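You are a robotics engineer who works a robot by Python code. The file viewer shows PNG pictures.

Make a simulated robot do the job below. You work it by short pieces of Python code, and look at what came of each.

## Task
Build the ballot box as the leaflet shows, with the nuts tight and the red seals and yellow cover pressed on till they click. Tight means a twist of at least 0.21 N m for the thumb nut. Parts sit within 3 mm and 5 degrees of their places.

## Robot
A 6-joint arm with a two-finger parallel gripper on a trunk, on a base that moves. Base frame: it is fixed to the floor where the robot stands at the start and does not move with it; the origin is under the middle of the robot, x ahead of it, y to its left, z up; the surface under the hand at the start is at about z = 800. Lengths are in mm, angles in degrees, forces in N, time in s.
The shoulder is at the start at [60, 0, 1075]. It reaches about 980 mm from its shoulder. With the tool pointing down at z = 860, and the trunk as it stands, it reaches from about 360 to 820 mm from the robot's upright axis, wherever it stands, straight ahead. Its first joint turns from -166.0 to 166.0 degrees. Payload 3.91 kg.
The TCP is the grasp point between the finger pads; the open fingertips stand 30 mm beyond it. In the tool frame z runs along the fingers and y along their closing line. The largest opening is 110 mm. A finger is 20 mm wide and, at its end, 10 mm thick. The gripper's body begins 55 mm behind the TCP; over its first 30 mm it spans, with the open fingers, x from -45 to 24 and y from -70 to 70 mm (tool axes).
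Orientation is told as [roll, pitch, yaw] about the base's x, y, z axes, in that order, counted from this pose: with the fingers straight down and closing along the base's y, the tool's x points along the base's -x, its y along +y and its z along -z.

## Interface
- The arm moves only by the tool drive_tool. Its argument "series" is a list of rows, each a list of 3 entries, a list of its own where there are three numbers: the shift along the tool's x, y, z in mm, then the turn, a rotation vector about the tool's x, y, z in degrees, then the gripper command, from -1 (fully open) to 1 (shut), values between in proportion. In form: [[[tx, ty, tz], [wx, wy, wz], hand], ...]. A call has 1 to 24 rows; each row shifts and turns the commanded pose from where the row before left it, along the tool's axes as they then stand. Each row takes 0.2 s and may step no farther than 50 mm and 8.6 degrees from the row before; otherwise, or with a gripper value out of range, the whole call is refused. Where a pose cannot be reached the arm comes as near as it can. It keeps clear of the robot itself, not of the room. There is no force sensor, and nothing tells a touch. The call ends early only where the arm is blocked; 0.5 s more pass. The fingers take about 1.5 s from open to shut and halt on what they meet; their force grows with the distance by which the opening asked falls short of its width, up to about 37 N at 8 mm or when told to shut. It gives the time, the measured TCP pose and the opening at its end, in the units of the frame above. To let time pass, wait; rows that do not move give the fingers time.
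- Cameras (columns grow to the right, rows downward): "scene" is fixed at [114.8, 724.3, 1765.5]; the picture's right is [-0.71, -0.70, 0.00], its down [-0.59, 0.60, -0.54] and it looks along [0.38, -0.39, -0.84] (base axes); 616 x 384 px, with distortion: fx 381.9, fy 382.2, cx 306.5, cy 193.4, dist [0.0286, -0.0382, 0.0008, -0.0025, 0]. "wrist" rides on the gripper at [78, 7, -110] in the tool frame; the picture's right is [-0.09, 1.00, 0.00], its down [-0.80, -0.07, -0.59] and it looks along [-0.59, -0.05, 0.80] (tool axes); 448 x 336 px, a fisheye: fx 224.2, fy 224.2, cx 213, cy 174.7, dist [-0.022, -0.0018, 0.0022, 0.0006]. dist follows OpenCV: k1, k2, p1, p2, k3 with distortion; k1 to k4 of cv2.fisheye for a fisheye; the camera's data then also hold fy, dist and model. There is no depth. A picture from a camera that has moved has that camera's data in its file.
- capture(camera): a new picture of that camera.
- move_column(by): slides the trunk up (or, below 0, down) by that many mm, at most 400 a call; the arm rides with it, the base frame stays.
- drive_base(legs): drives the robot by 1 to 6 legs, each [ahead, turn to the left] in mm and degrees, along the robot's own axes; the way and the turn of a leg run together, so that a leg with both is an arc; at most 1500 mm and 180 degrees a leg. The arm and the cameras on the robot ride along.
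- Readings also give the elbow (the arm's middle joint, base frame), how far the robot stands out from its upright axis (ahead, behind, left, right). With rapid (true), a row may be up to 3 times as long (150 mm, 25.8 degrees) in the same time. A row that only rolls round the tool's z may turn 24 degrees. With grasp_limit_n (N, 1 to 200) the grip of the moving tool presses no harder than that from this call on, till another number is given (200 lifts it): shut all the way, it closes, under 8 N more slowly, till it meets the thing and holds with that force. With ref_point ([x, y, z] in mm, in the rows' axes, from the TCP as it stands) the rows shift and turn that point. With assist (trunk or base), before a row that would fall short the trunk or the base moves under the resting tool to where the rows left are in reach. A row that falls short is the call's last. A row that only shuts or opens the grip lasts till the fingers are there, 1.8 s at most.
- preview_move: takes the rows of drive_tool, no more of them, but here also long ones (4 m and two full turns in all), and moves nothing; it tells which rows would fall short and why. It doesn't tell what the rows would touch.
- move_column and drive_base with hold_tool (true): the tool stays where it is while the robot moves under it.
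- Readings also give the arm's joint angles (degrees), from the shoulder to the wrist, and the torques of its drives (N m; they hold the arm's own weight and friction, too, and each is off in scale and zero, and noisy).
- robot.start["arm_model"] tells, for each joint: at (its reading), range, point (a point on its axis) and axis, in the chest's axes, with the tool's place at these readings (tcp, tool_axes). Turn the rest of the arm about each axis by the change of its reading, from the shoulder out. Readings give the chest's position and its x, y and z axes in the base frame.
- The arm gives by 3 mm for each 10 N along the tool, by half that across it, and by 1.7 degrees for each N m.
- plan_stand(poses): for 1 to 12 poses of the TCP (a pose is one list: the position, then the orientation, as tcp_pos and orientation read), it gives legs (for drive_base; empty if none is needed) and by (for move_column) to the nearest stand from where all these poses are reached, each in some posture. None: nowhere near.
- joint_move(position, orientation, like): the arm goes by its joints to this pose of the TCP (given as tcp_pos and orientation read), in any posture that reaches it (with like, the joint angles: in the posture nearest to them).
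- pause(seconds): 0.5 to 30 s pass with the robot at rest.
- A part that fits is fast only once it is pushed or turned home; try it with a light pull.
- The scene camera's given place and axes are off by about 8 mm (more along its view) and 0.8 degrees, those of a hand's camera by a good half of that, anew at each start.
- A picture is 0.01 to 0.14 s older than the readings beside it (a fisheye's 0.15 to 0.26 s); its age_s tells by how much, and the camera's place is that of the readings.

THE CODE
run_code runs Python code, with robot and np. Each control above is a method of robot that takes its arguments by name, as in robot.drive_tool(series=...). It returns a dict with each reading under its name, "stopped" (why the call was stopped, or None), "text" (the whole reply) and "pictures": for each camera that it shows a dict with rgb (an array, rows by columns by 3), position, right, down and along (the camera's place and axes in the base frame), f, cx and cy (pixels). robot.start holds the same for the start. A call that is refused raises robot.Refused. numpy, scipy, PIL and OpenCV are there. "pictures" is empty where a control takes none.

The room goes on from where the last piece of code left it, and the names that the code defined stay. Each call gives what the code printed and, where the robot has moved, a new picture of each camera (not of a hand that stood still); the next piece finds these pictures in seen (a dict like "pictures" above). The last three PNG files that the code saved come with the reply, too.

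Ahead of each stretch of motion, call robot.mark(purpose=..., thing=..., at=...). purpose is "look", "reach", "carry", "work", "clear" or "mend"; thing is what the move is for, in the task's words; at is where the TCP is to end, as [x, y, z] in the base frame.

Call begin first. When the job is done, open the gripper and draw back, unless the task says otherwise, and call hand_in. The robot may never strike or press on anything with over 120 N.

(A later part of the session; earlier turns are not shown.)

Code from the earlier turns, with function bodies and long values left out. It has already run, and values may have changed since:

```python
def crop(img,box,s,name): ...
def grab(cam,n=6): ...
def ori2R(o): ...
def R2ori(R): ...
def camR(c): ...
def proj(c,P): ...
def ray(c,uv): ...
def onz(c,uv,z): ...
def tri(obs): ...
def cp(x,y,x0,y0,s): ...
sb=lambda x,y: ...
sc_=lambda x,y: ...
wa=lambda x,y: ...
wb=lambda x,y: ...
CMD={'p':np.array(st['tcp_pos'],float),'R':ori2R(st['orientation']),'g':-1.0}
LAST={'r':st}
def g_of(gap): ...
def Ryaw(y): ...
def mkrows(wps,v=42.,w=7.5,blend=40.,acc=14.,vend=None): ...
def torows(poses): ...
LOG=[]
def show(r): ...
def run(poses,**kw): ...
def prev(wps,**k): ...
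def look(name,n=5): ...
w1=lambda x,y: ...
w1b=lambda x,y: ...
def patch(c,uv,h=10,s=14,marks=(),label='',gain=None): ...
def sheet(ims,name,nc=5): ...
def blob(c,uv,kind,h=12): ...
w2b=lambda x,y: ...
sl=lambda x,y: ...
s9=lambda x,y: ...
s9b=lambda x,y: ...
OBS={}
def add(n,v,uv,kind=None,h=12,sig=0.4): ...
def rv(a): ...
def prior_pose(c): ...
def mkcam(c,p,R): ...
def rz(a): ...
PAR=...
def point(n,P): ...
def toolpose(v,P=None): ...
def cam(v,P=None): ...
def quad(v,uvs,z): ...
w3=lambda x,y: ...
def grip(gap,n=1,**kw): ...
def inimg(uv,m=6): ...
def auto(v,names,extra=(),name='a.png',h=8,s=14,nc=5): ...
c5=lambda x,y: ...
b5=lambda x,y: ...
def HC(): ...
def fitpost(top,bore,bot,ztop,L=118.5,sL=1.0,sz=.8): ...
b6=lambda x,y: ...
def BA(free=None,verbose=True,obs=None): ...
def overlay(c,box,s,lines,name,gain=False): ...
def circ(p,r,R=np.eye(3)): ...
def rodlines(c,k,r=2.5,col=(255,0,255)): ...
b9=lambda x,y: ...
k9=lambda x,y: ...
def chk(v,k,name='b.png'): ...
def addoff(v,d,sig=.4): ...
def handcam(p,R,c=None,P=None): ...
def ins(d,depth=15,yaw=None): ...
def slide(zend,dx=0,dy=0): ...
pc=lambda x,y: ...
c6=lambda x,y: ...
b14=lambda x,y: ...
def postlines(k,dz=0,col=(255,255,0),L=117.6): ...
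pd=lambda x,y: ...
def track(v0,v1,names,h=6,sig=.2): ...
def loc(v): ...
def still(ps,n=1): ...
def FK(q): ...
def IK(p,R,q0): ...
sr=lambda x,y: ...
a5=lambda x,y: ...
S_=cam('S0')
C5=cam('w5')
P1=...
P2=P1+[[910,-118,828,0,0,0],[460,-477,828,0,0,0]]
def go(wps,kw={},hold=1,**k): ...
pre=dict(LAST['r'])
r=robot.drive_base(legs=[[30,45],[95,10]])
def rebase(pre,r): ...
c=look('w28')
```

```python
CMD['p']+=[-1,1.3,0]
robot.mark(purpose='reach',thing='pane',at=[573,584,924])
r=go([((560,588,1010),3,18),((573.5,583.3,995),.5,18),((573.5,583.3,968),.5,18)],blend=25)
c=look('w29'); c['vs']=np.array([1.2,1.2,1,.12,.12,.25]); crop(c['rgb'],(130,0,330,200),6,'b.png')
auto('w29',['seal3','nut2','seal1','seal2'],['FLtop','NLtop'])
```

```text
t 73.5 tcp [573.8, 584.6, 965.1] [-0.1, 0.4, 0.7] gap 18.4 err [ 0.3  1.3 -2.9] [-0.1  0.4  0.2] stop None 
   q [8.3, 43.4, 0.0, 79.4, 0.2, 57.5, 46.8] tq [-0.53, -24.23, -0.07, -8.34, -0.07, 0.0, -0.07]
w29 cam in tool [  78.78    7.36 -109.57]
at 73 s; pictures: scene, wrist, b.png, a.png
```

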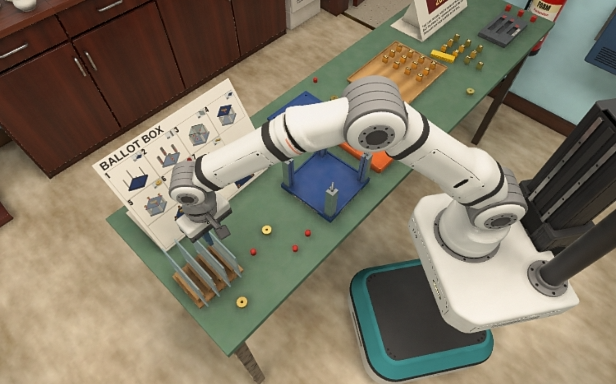

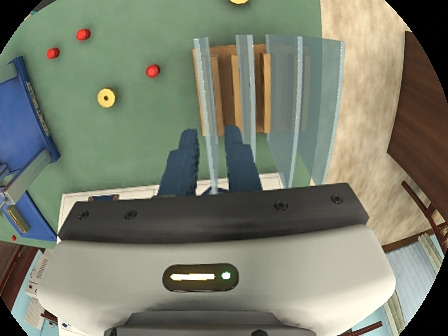

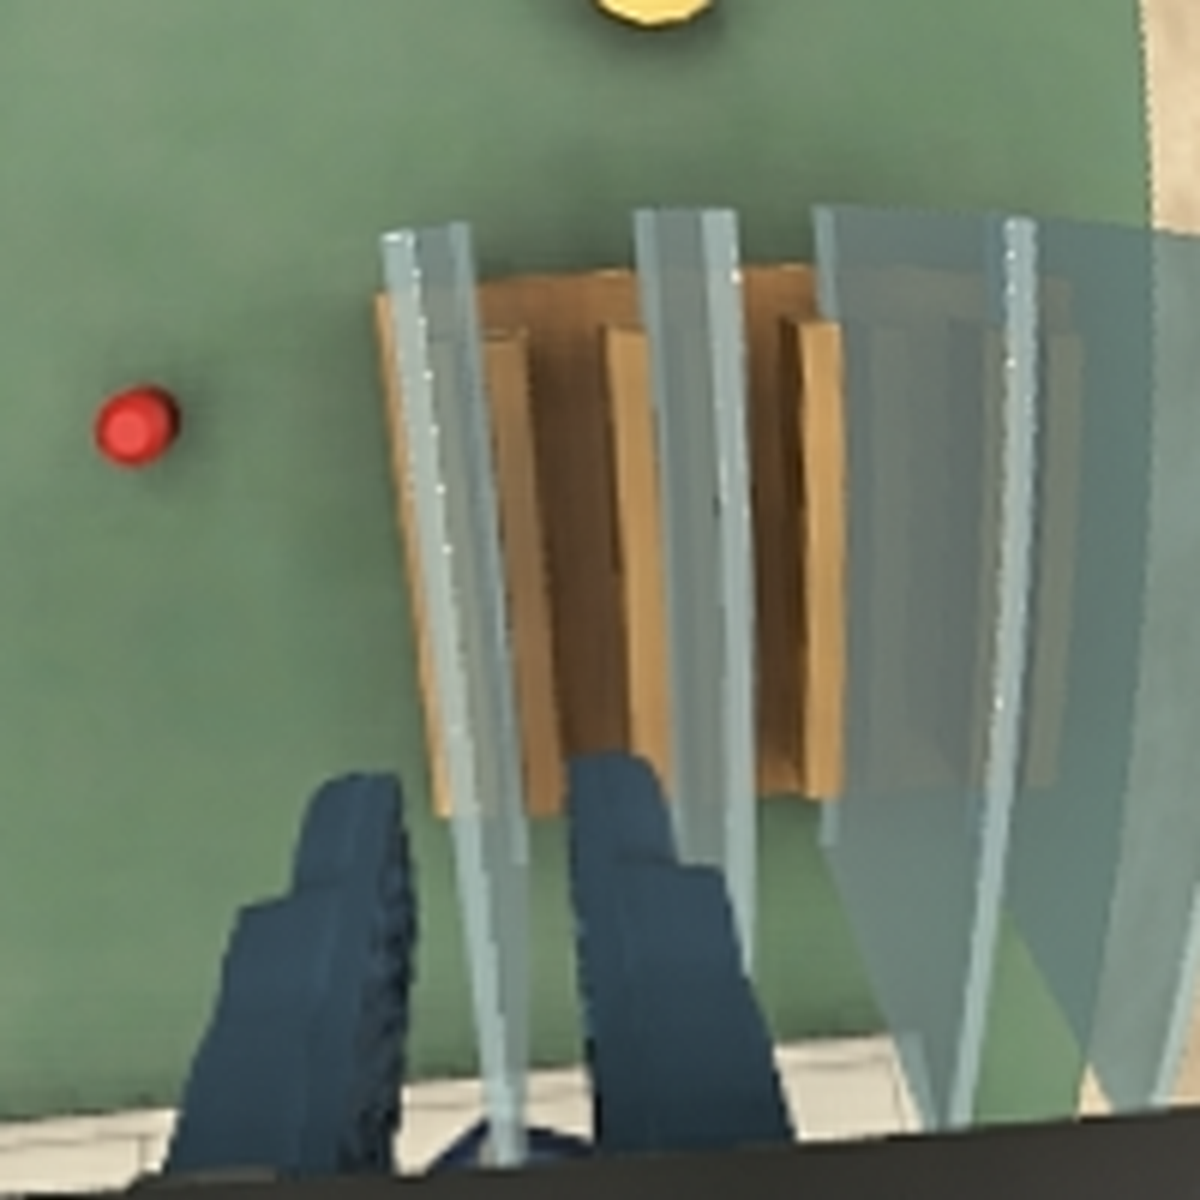

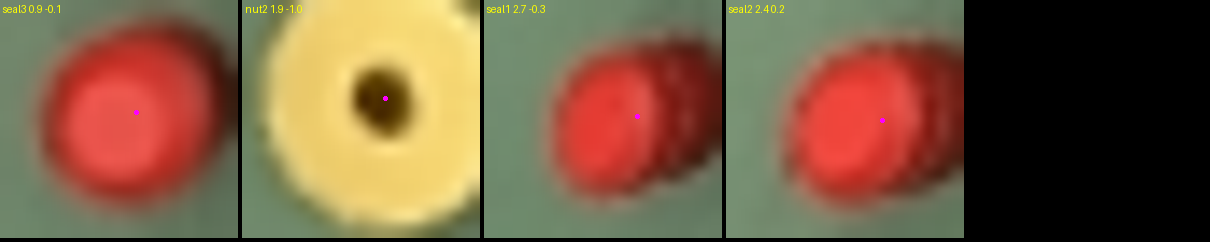

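```python
c['vs']=np.array([2,2,2.5,.15,.15,.3]); loc('w29'); p_,R_=toolpose('w29'); print(p_,R2ori(R_),CMD['p'])
p6=lambda x,y:cp(x,y,130,0,6); C=cam('w29')
print('tops',onz(C,[p6(397,233),p6(511,1160),p6(719,210),p6(742,880),p6(1020,218),p6(960,1120)],925.3))
print('bots',onz(C,[p6(460,224),p6(520,862),p6(643,210),p6(822,206),p6(829,845)],807))
print(tri([(C,p6(397,233)),(cam('w5'),a5(560,118)),(S_,sr(770,478))]),tri([(C,p6(1020,218)),(cam('w5'),a5(843,236)),(S_,sr(552,665))]),tri([(C,p6(520,862)),(cam('w5'),a5(116,740)),(S_,sr(520,340))]))
```

```text
cost 28.309467883903196 141
v_w29 [-0.86  0.72  6.54 -0.06  0.04  0.08] +- [0.62 0.58 1.05 0.15 0.14 0.14]
{}
[572.65 584.99 972.52] [-0.11  0.26  0.69] [573.5 583.3 968. ]
tops [[500.34 580.45 925.3 ]
 [636.2  582.6  925.3 ]
 [499.81 616.86 925.3 ]
 [588.78 617.94 925.3 ]
 [499.34 653.22 925.3 ]
 [634.61 654.74 925.3 ]]
bots [[501.29 583.96 807.  ]
 [647.38 584.48 807.  ]
 [500.65 619.9  807.  ]
 [499.94 655.88 807.  ]
 [647.72 657.81 807.  ]]
(array([500.78, 580.37, 925.12]), [array([-0.02,  0.61]), array([-0.06, -0.39]), array([-0.12,  0.01])]) (array([499.34, 652.76, 926.63]), [array([0.05, 0.01]), array([-0.06, -0.14]), array([-0.09, -0.05])]) (array([646.62, 584.66, 807.29]), [array([ 0.09, -0.38]), array([-0.1 , -0.26]), array([-0.26, -0.28])])
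at 73 s; pictures: none, as the robot has not moved
```

```python
print(c['age_s'],[ (a['t']) for a,b in LOG[-3:]])
r=robot.pause(seconds=0.5); LAST['r']=r; show(r)
c=look('w30'); c['vs']=np.array([2,2,2.5,.15,.15,.3])
auto('w30',['seal3','nut2','seal1','seal2']); loc('w30'); p_,R_=toolpose('w30'); print(p_,R2ori(R_),CMD['p'])
```

```text
0.204 [65.1, 66.9, 73.5]
t 74.0 tcp [573.4, 584.4, 965.5] [-0.1, 0.3, 0.7] gap 18.4 err [-0.1  1.1 -2.5] [-0.1  0.3  0.2] stop None 
   q [8.3, 43.3, 0.0, 79.5, 0.2, 57.5, 46.7] tq [-0.27, -24.41, -0.04, -8.63, 0.03, 0.11, 0.03]
w30 cam in tool [  78.59    7.26 -109.7 ]
cost 28.724722230213157 147
v_w30 [-0.79  1.15  0.9  -0.01  0.01  0.12] +- [0.61 0.56 0.96 0.14 0.14 0.14]
{}
[572.48 585.3  967.16] [-0.06  0.19  0.75] [573.5 583.3 968. ]
at 74 s; pictures: scene, wrist, a.png
```

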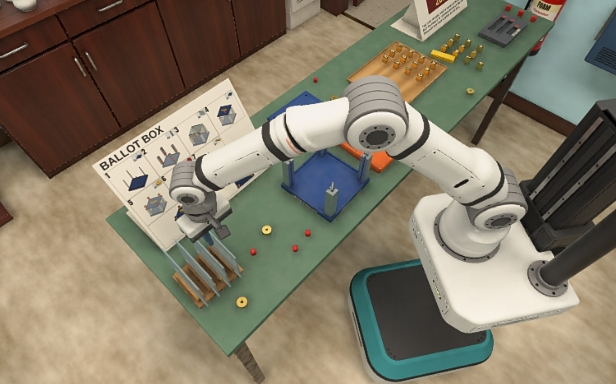

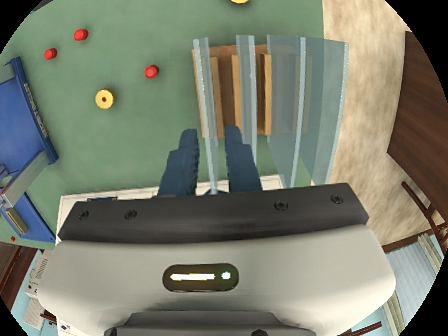

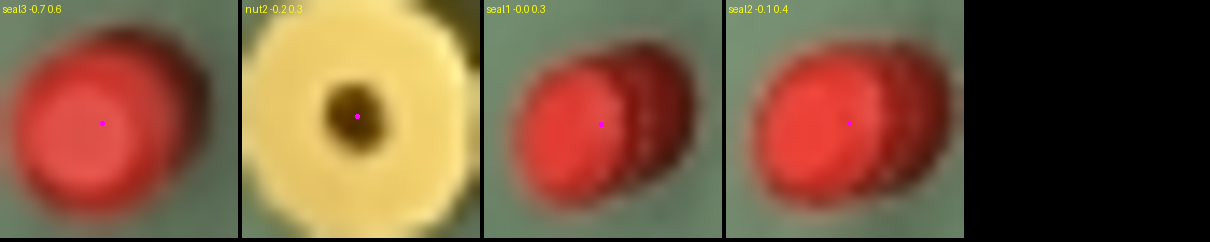

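```python
for k in [k for k in OBS if k[1]=='w29']: del OBS[k]
del PAR['v_w29']
go([((574.3,582.2,925),.5,18)],v=22,acc=11,hold=0)
grip(0)
c=look('w31'); c['vs']=np.array([1.5,1.5,1.5,.15,.15,.3]); crop(c['rgb'],(160,20,290,200),7,'b.png')
auto('w31',['seal3','nut2','seal1','seal2']); loc('w31'); p_,R_=toolpose('w31'); print(p_,R2ori(R_),CMD['p'])
```

```text
t 75.1 tcp [573.0, 583.6, 923.8] [-0.1, 0.3, 0.7] gap 18.4 err [-1.3  1.4 -1.2] [-0.1  0.3  0.2] stop None 
   q [8.4, 46.4, 0.0, 80.9, 0.2, 53.0, 46.5] tq [0.67, -23.95, 0.03, -8.48, -0.05, 0.19, 0.04]
t 75.9 tcp [573.8, 584.4, 924.3] [-0.2, 0.4, 0.8] gap 3.9 err [-0.5  2.2 -0.7] [-0.2  0.4  0.3] stop None 
   q [8.4, 46.5, 0.0, 80.7, 0.2, 53.2, 46.5] tq [-0.2, -24.14, -0.15, -8.29, -0.03, 0.03, 0.07]
w31 cam in tool [  77.01    4.58 -109.68]
cost 26.64195108413279 147
v_w31 [-0.1   1.41  0.56 -0.   -0.    0.12] +- [0.5  0.46 0.77 0.14 0.14 0.13]
{}
[574.19 584.25 924.98] [-0.14  0.27  0.81] [574.3 582.2 925. ]
at 76 s; pictures: scene, wrist, b.png, a.png
```

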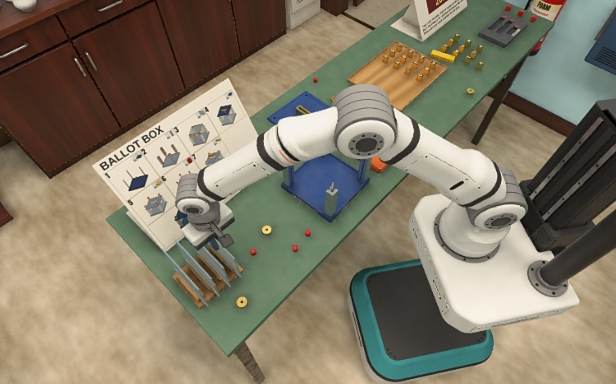

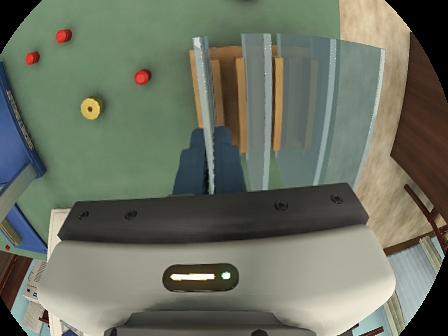

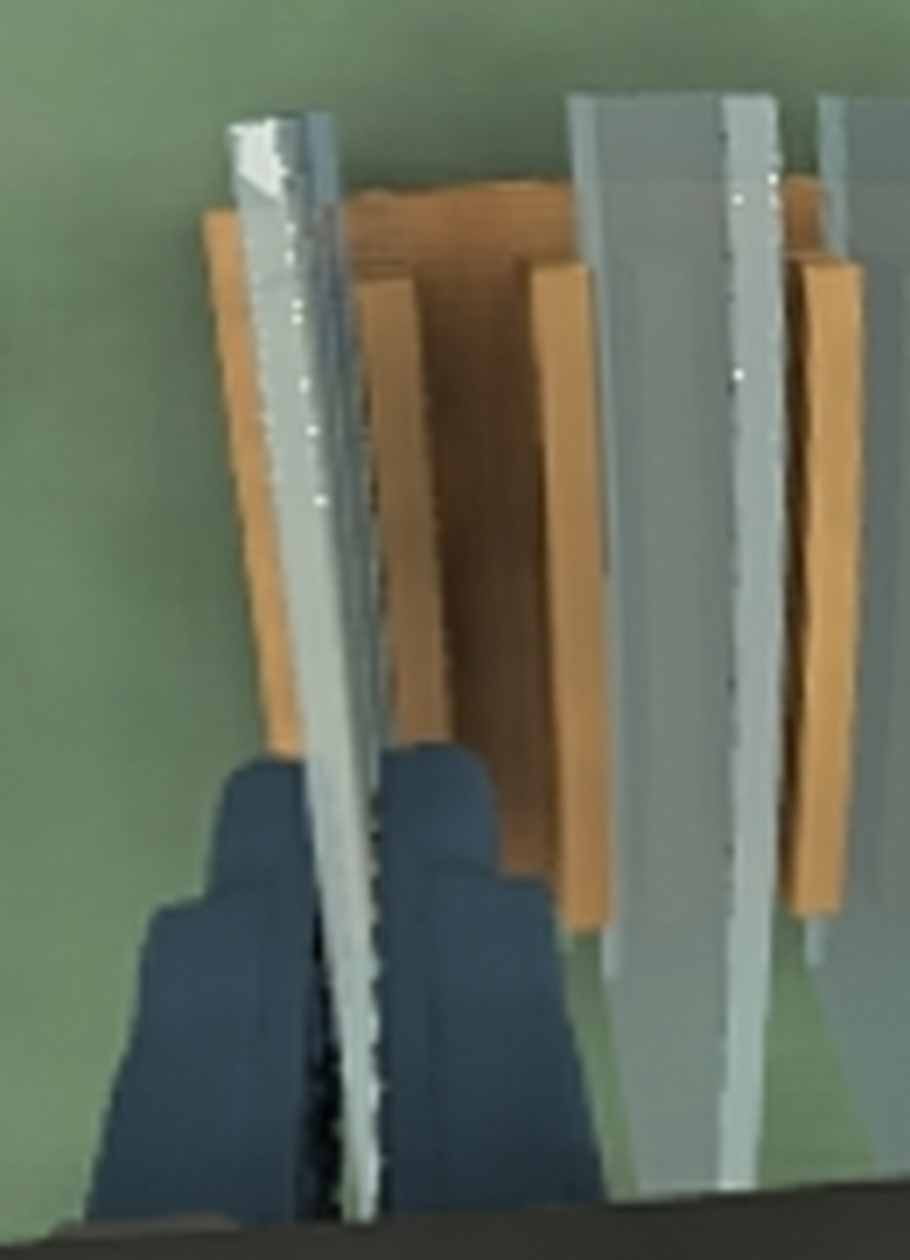

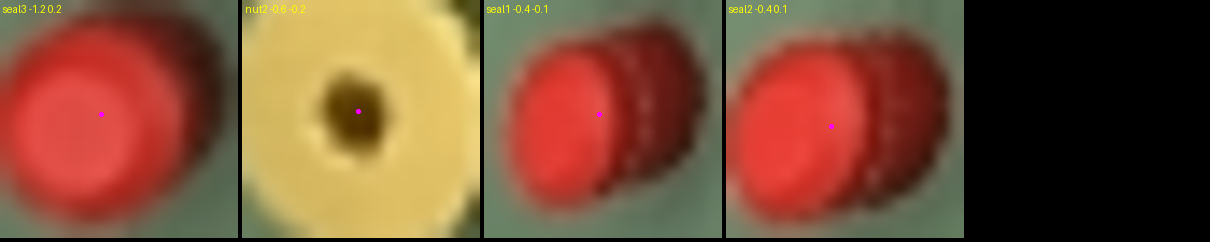

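```python
def side(k):
    a,b={'L':('NL','FL'),'R':('NR','FR'),'F':('FR','FL'),'N':('NR','NL')}[k]; return (point(a+'top',PAR)+point(b+'top',PAR))/2
T=side('L'); yb=PAR['base'][2]; print(T,yb)
robot.mark(purpose='carry',thing='pane',at=[T[0],T[1],931])
r=go([((574.3,582.2,1010),.5),((556,400,1104),3),((T[0],T[1]-.5,1104),yb),((T[0],T[1]-.5,1062),yb)],blend=35,acc=11,hold=3)
c=look('w32'); c['vs']=np.array([1.5,1.5,1.5,.15,.15,.3]); crop(c['rgb'],(170,20,260,200),7,'b.png')
auto('w32',['seal3','nut2','seal1','seal2','nut1','lidNR'],['NLtop','NRtop','FRtop','leafBR'])
```

```text
[546.72 282.94 968.59] 4.5350019788043126
t 79.4 tcp [544.6, 282.7, 1059.8] [0.0, 0.2, 4.5] gap 3.2 err [-2.12  0.26 -2.2 ] [-0.02  0.2  -0.04] stop None 
   q [33.4, 11.3, 0.0, 116.1, 0.0, 52.8, 17.9] tq [-0.37, -13.86, -0.06, -9.15, -0.01, 0.14, 0.03]
w32 cam in tool [  76.44    7.39 -109.93]
at 79 s; pictures: scene, wrist, b.png, a.png
```

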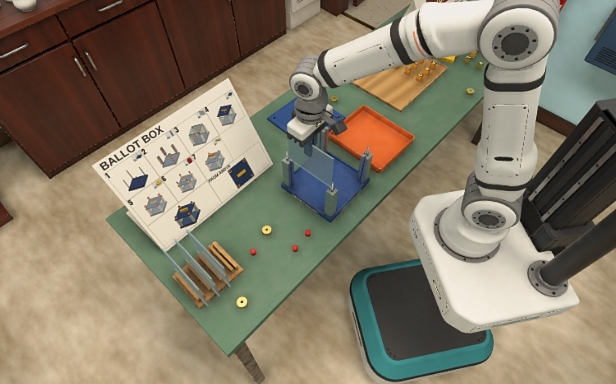

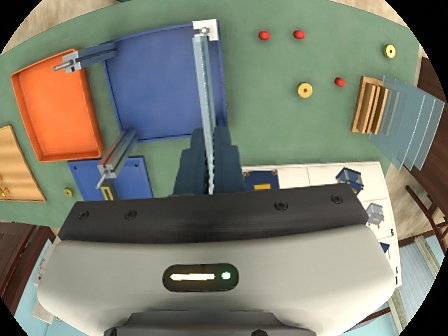

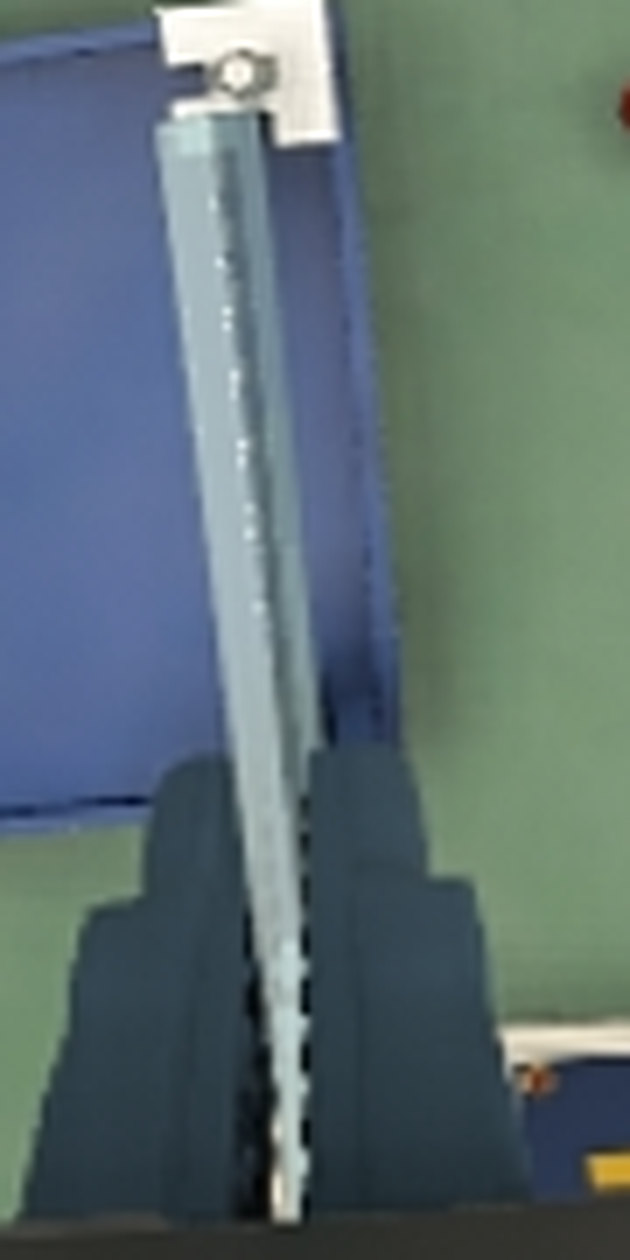

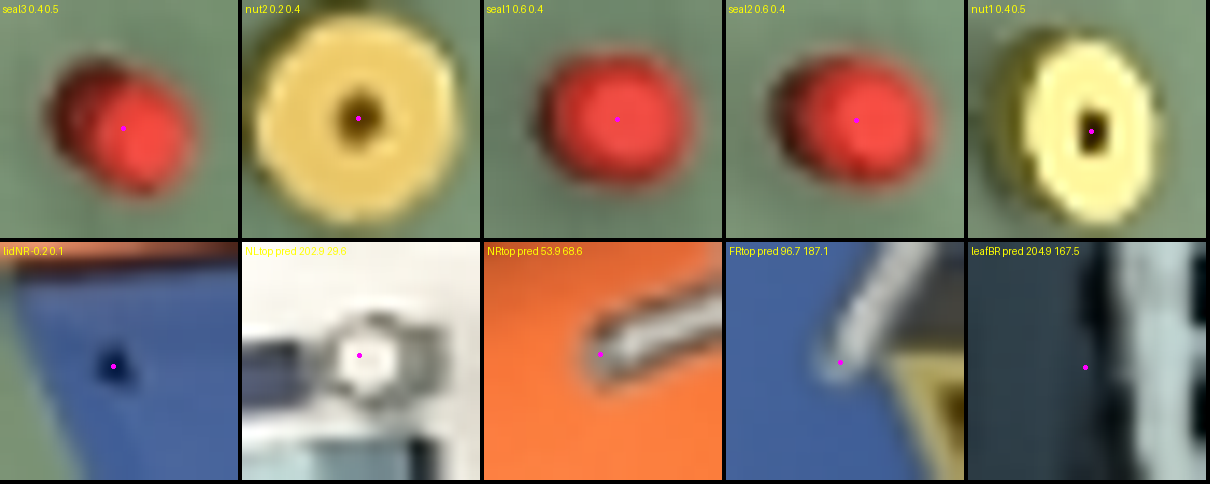

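```python
addoff('w32',{'NLtop':(.55,.2)},.15); addoff('w32',{'NRtop':(.15,.2),'FRtop':(-.2,.2)},.3)
loc('w32'); p_,R_=toolpose('w32'); print(p_,R2ori(R_),CMD['p'])
ZP=931.2
def groove(k,dirn,w=5.2,col=(255,255,0)):
    o=np.r_[point(k+'top',PAR)[:2],ZP]; R=rz(PAR['base'][2]+dirn)
    return [([o+R@np.array(q) for q in [(12,12,0),(12,w/2,0),(6,w/2,0),(6,-w/2,0),(12,-w/2,0),(12,-12,0),(-12,-12,0),(-12,12,0),(12,12,0)]],col)]
def panelines(p,R,x0=0.5,t=3.5,zt=-.3,col=(255,0,0),Lh=72.7,H=118,y0=0):
    return [([p+R@np.array(q) for q in [(-Lh+x0,y0+t/2,z),(Lh+x0,y0+t/2,z),(Lh+x0,y0-t/2,z),(-Lh+x0,y0-t/2,z)]],col) for z in (zt,zt+H)]
C=cam('w32')
overlay(C,(186,14,226,64),24,groove('NL',0)+panelines(p_,R_)+[(circ(point('NLtop',PAR),2),(255,0,255))],'a.png')
overlay(C,(190,90,230,140),24,groove('FL',180)+panelines(p_,R_),'b.png');
```

```text
cost 27.383407905077163 163
v_w32 [-0.2  -0.32 -0.68 -0.03  0.03  0.09] +- [0.21 0.17 0.29 0.05 0.07 0.05]
{}
[ 545.62  282.4  1059.83] [-0.05  0.16  4.6 ] [ 546.72  282.44 1062.  ]
at 79 s; pictures: a.png, b.png
```

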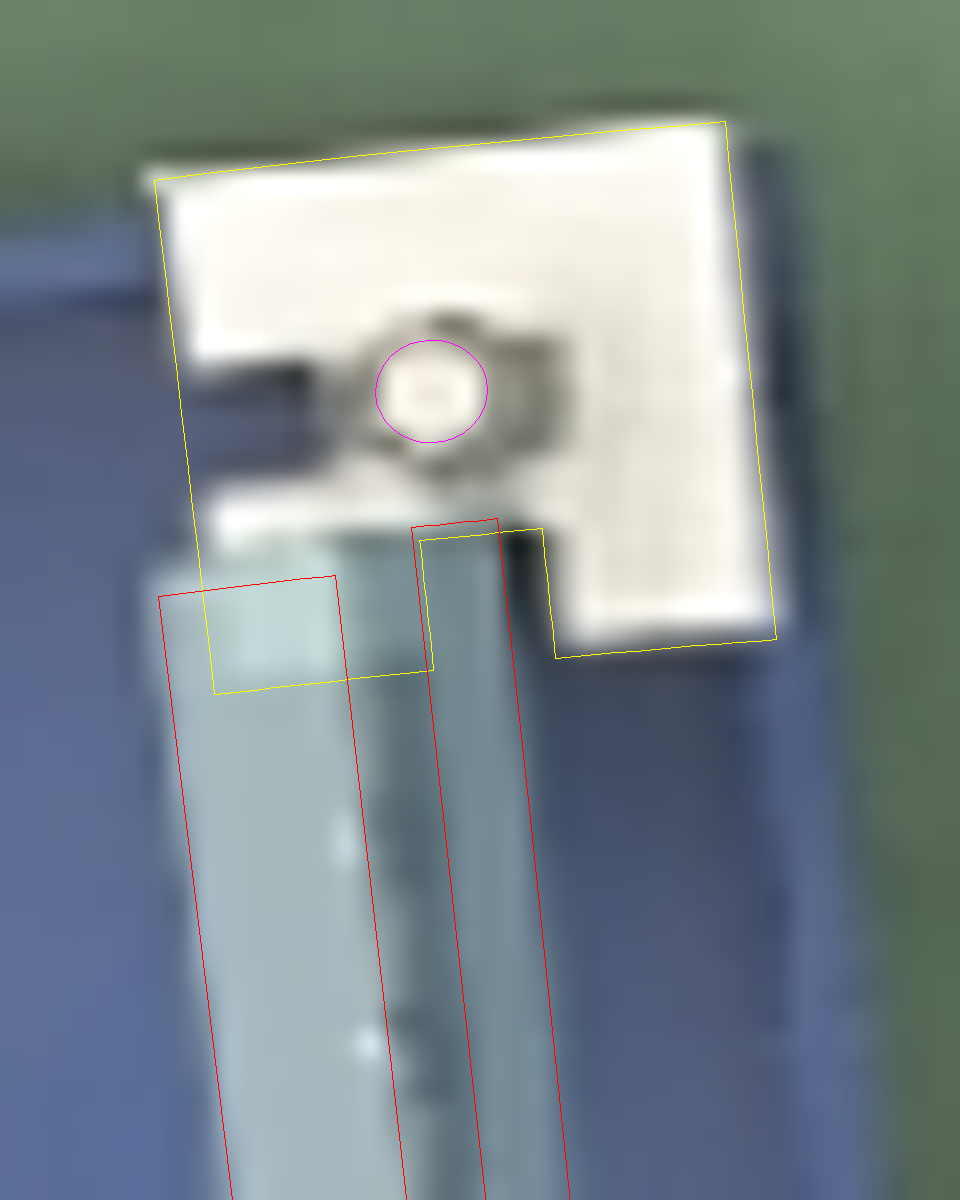

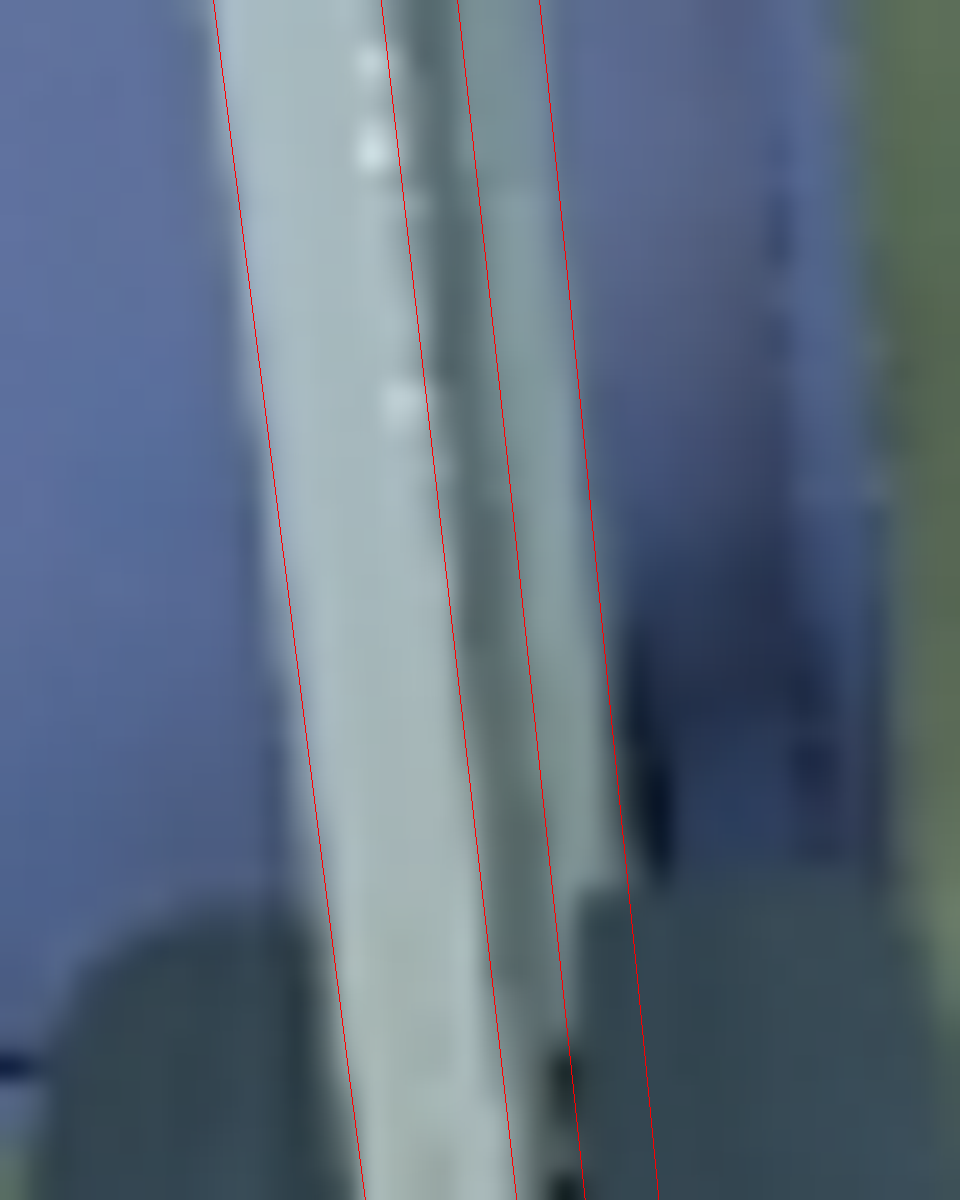

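```python
def nudge(d,hold=3,yaw=None,n=2):
    p0=CMD['p'].copy(); R=CMD['R'] if yaw is None else rz(yaw)@CMD['R']; d=np.array(d,float)
    ps=[(p0+d*(i+1)/n,R,CMD['g']) for i in range(n)]; return run(ps+[ps[-1]]*hold)
def relook(v0,v1,names=None):
    c=look(v1,3); c['vs']=np.array([1.5,1.5,1.5,.15,.15,.3])
    track(v0,v1,names or [n for n,v in OBS if v==v0]); loc(v1); p_,R_=toolpose(v1); print('tool',p_,R2ori(R_),'cmd',CMD['p']); return p_,R_
nudge((1.2,.65,-7.5))
p_,R_=relook('w32','w33'); print('bottom',p_+R_@[0,0,118],'target',T)
overlay(cam('w33'),(186,14,226,54),24,groove('NL',0)+panelines(p_,R_,0),'a.png');
```

```text
t 80.5 tcp [547.4, 282.9, 1052.8] [0.0, 0.2, 4.5] gap 3.2 err [-0.52 -0.19 -1.7 ] [-0.02  0.2  -0.04] stop None 
   q [33.4, 12.1, 0.0, 116.1, 0.0, 51.9, 17.8] tq [0.06, -14.35, 0.04, -8.47, -0.04, 0.15, 0.02]
w33 cam in tool [  76.73    7.51 -110.93]
seal3 [0.35 0.39]; nut2 [0.19 0.35]; seal1 [0.21 0.04]; seal2 [0.32 0.09]; nut1 [0.28 0.29]; lidNR [-0.26  0.05]; NLtop [ 0.24 -0.34]; NRtop [-0.3  -0.31]; FRtop [-0.37 -0.11]; 
cost 29.990092193214437 169
v_w33 [ 0.32 -0.01 -0.68 -0.03  0.07  0.1 ] +- [0.22 0.19 0.21 0.05 0.07 0.04]
{}
tool [ 548.34  283.12 1053.02] [-0.04  0.18  4.6 ] cmd [ 547.92  283.09 1054.5 ]
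bottom [547.98 283.   935.02] target [546.72 282.94 968.59]
at 81 s; pictures: scene, wrist, a.png
```

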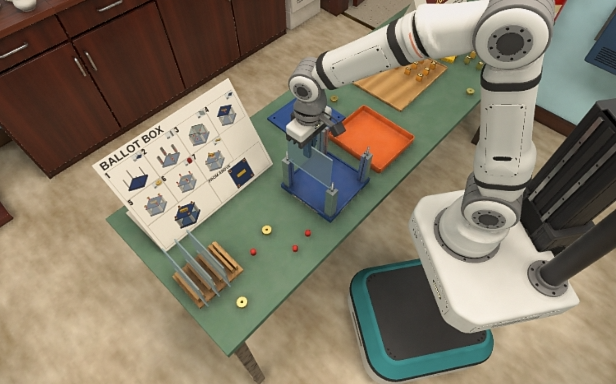

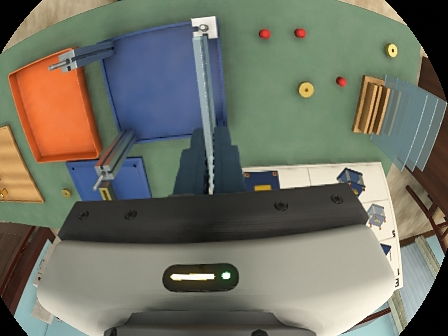

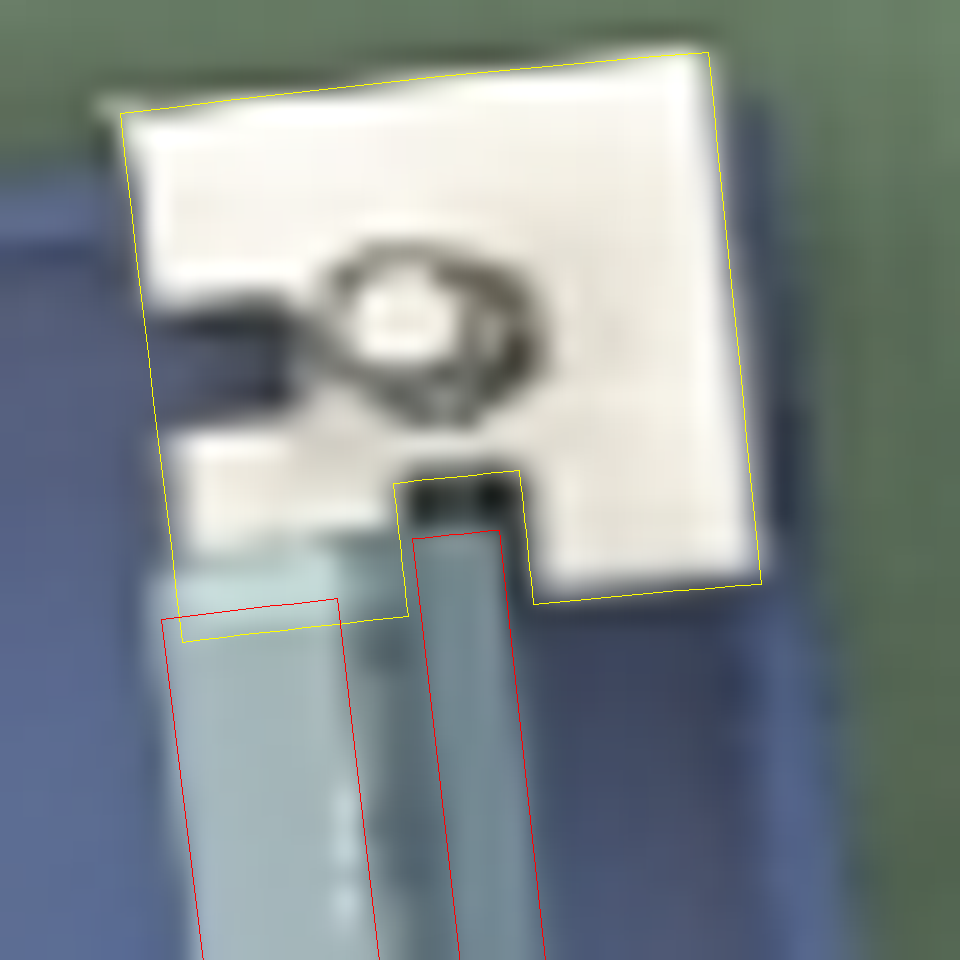

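```python
def enter(dx,dy,zs=(1.5,3,5.5,8.5),hold=2):
    p0=CMD['p']+[dx,dy,0]; ps=[(p0-[0,0,z],CMD['R'],CMD['g']) for z in zs]; return run(ps+[ps[-1]]*hold)
enter(-1.2,-.1)
c=look('w34',3); crop(c['rgb'],(180,10,240,190),7,'b.png'); crop(c['rgb'],(186,14,226,54),20,'a.png')
```

```text
t 81.8 tcp [546.5, 284.7, 1045.2] [-0.1, 0.2, 4.5] gap 3.2 err [-0.22  1.71 -0.8 ] [-0.12  0.19 -0.03] stop None 
   q [33.3, 12.7, 0.0, 116.7, 0.0, 50.8, 18.0] tq [-0.12, -14.21, -0.22, -8.47, 0.0, 0.05, 0.02]
w34 cam in tool [  75.83    7.25 -110.45]
at 82 s; pictures: scene, wrist, b.png, a.png
```

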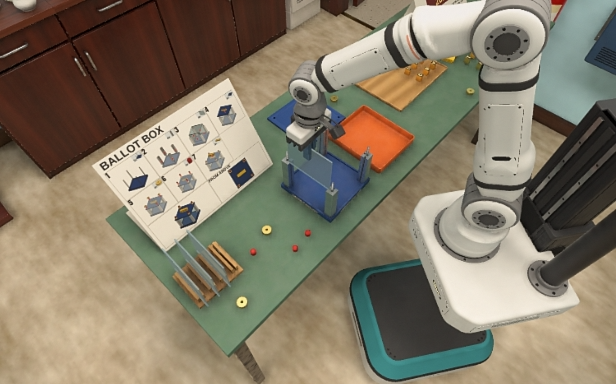

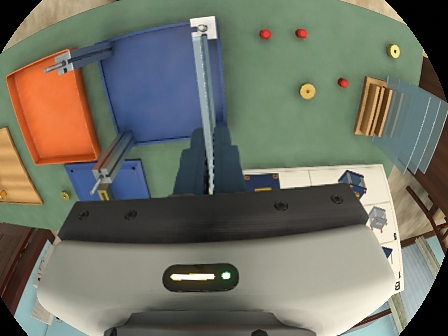

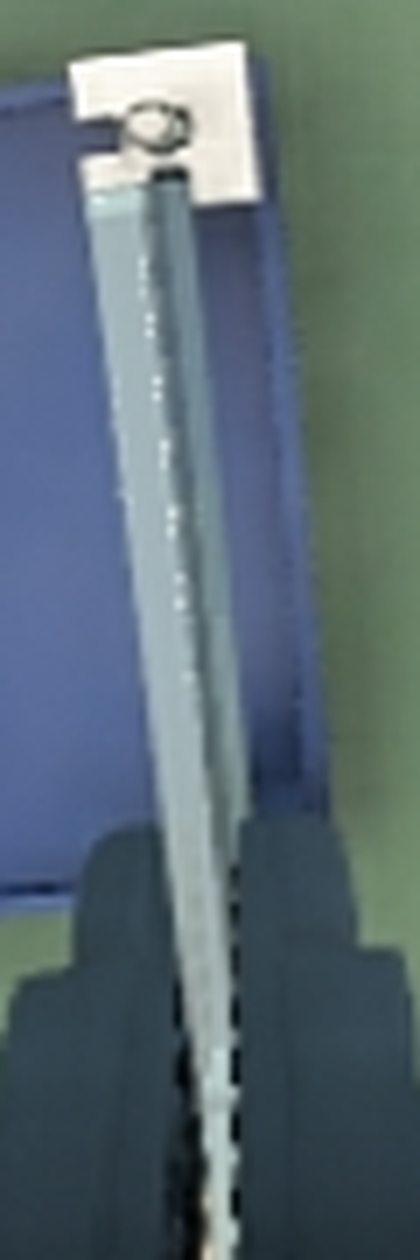

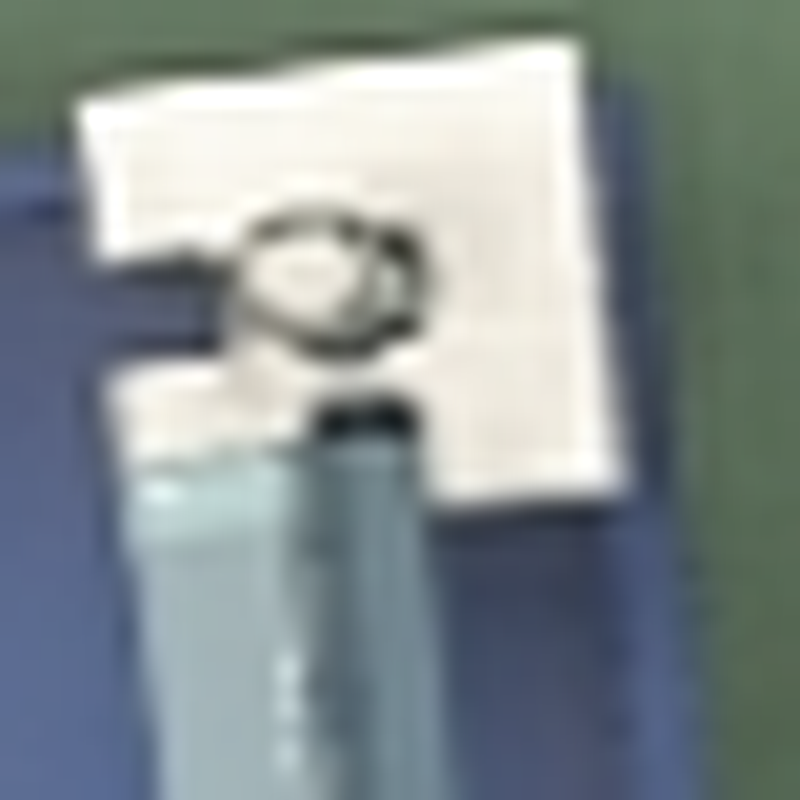

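```python
go([(CMD['p']-[0,0,25],None)],v=10,acc=5,hold=0)
```

```text
t 83.1 tcp [546.6, 283.1, 1019.2] [-0.1, 0.1, 4.5] gap 3.2 err [-0.12  0.11 -1.8 ] [-0.11  0.09 -0.03] stop None 
   q [33.4, 15.0, 0.0, 118.4, 0.0, 46.8, 18.0] tq [0.2, -14.25, -0.09, -7.88, 0.07, -0.04, -0.03]
at 83 s; pictures: scene, wrist
```

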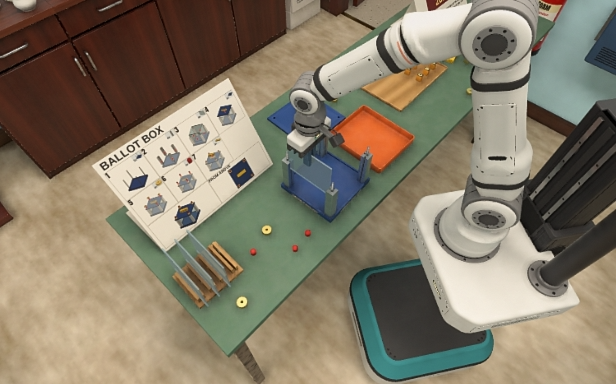

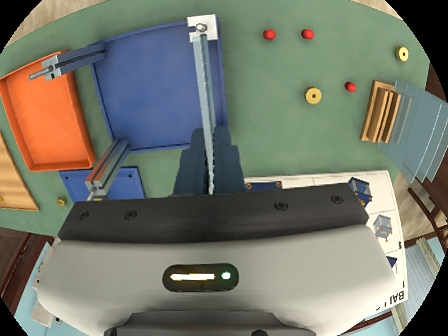

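```python
slide(931.3,-.2,0)
c=look('w35',3); crop(c['rgb'],(160,0,260,190),6,'b.png')
```

```text
t 85.2 tcp [547.3, 284.1, 931.2] [0.0, 0.1, 4.5] gap 3.2 err [ 0.78  1.11 -0.1 ] [-0.01  0.1  -0.04] stop None 
   q [33.4, 24.2, 0.0, 122.4, 0.0, 33.6, 17.8] tq [0.03, -16.33, -0.06, -6.6, -0.01, 0.02, 0.04]
w35 cam in tool [  78.92    6.6  -109.86]
at 85 s; pictures: scene, wrist, b.png
```

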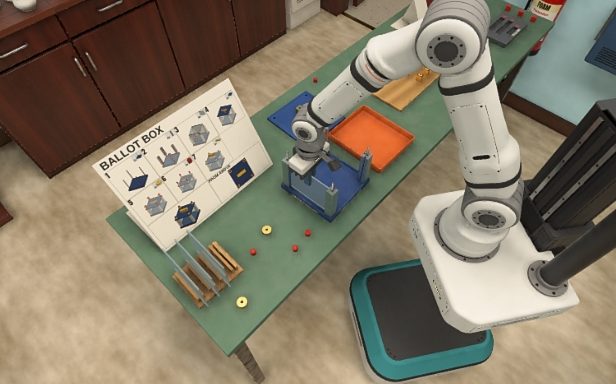

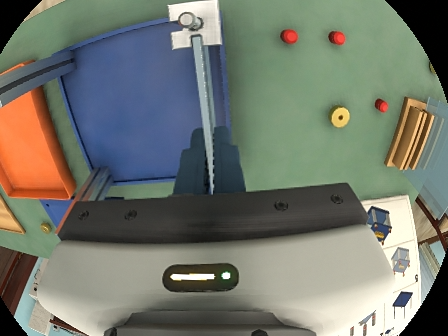

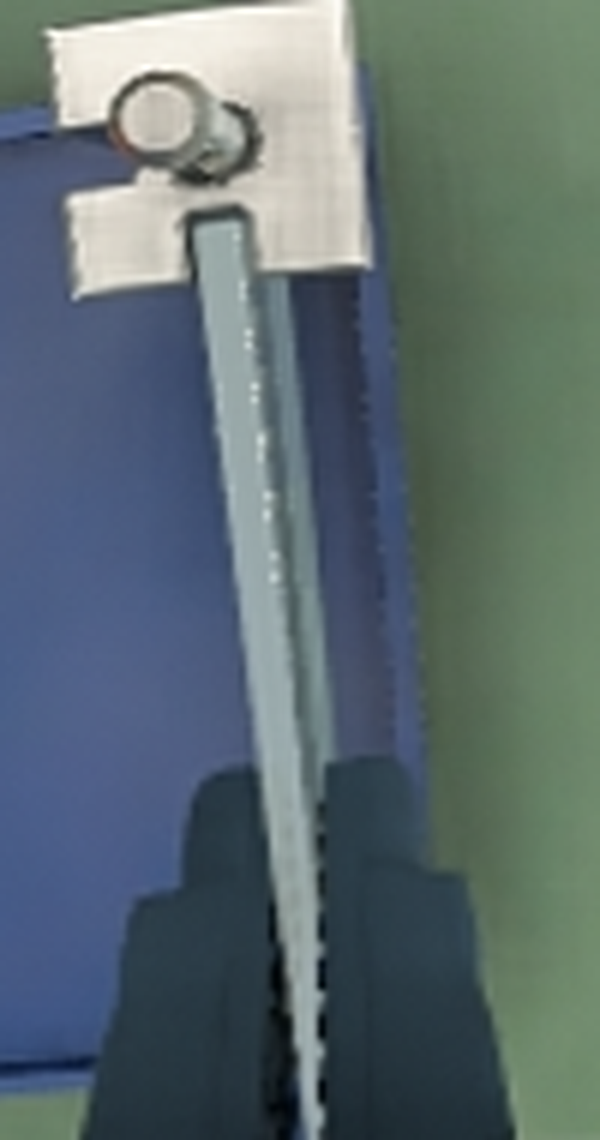

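```python
def fetch_pane(x,y,name):
    p=CMD['p'].copy()
    robot.mark(purpose='clear',thing='pane',at=[p[0],p[1],1015])
    grip(18)
    robot.mark(purpose='reach',thing='pane',at=[x,y+2,925])
    ps=mkrows([((p[0],p[1],1025),None,18),((x,y,1025-15),.5,18),((x,y,950),.5,18)],blend=30,acc=12)
    ps+=[(np.array([x,y,z]),Ryaw(.5),g_of(18)) for z in (940,932,927,925)]
    run(ps)
    grip(0)
    c=look(name,3); c['vs']=np.array([1.5,1.5,1.5,.15,.15,.3]); crop(c['rgb'],(160,20,290,200),6,'b.png')
    auto(name,['seal3','nut2','seal1','seal2']); loc(name); p_,R_=toolpose(name); print(p_,R2ori(R_),CMD['p'])
fetch_pane(573.5,617.9,'w36')
```

```text
t 86.0 tcp [547.4, 284.3, 931.0] [0.0, 0.1, 4.5] gap 18.3 err [ 0.88  1.31 -0.3 ] [-0.01  0.1  -0.04] stop None 
   q [33.4, 24.2, 0.0, 122.4, 0.0, 33.6, 17.8] tq [0.18, -16.25, -0.21, -6.37, 0.01, 0.14, 0.02]
t 90.1 tcp [573.1, 618.8, 923.7] [0.3, 0.4, 0.4] gap 18.3 err [-0.4  0.9 -1.3] [ 0.3  0.4 -0.1] stop None 
   q [6.4, 49.8, 0.0, 74.1, 0.5, 56.1, 48.6] tq [-0.43, -25.44, -0.11, -8.63, 0.04, 0.1, 0.05]
t 91.3 tcp [572.9, 619.0, 923.8] [0.2, 0.4, 0.6] gap 3.4 err [-0.6  1.1 -1.2] [0.2 0.4 0.1] stop None 
   q [6.4, 49.9, 0.0, 74.0, 0.5, 56.3, 48.6] tq [-0.16, -25.68, -0.08, -9.23, 0.01, 0.09, 0.03]
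w36 cam in tool [  76.51    6.68 -109.95]
cost 26.818789044801896 165
v_w36 [-0.14  0.97  0.05  0.01  0.01  0.04] +- [0.56 0.53 0.83 0.13 0.14 0.13]
{}
[573.43 619.42 924.21] [0.14 0.29 0.57] [573.5 617.9 925. ]
at 91 s; pictures: scene, wrist, b.png, a.png
```

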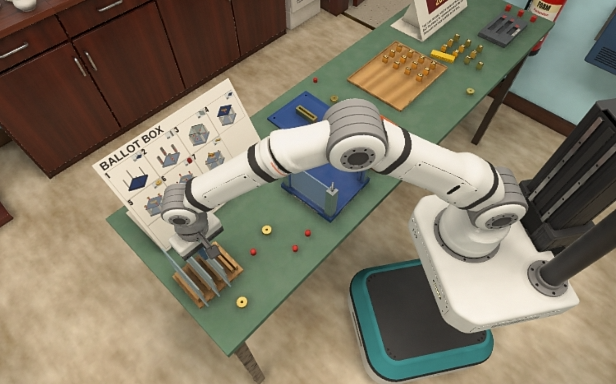

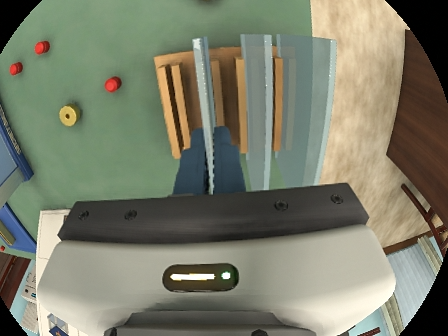

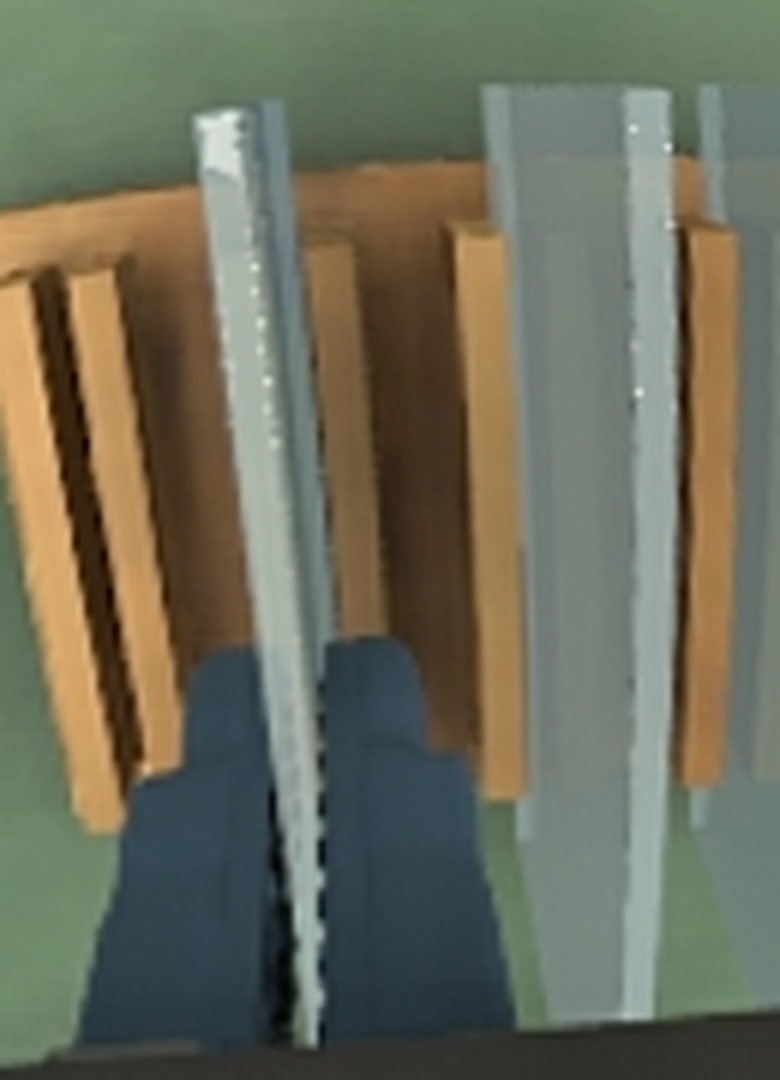

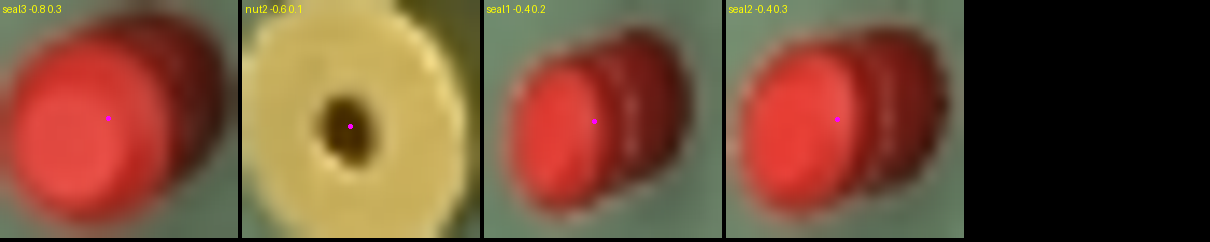

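```python
def carry_pane(k,yaw,name,off=(0,0),via=None):
    T=side(k)+[off[0],off[1],0]; p=CMD['p'].copy()
    robot.mark(purpose='carry',thing='pane',at=[T[0],T[1],931])
    w=[((p[0],p[1],1010),None)]+(via or [((556,400,1106),3)])+[((T[0],T[1],1106),yaw),((T[0],T[1],1074),yaw)]
    ps=mkrows(w,blend=30,acc=11); ps+=[(np.array([T[0],T[1],z]),Ryaw(yaw),CMD['g']) for z in (1067,1061.5,1058,1056.5,1056.5,1056.5)]
    run(ps); c=look(name); c['vs']=np.array([1.5,1.5,1.5,.15,.15,.3]); return c
carry_pane('R',yb,'w37')
auto('w37',['seal3','nut2','seal2','nut1','lidNR'],['NRtop','NLtop','FLtop','leafBR','nut3'])
```

```text
t 96.2 tcp [560.0, 124.3, 1056.0] [0.0, 0.4, 4.5] gap 3.4 err [ 0.63  0.83 -0.5 ] [-0.03  0.4  -0.04] stop None 
   q [54.9, 9.7, 0.0, 119.1, 0.0, 51.7, -3.5] tq [-0.14, -13.29, -0.29, -8.53, -0.03, 0.11, 0.04]
w37 cam in tool [  76.85    6.89 -108.07]
nut1 out
at 96 s; pictures: scene, wrist, a.png
```

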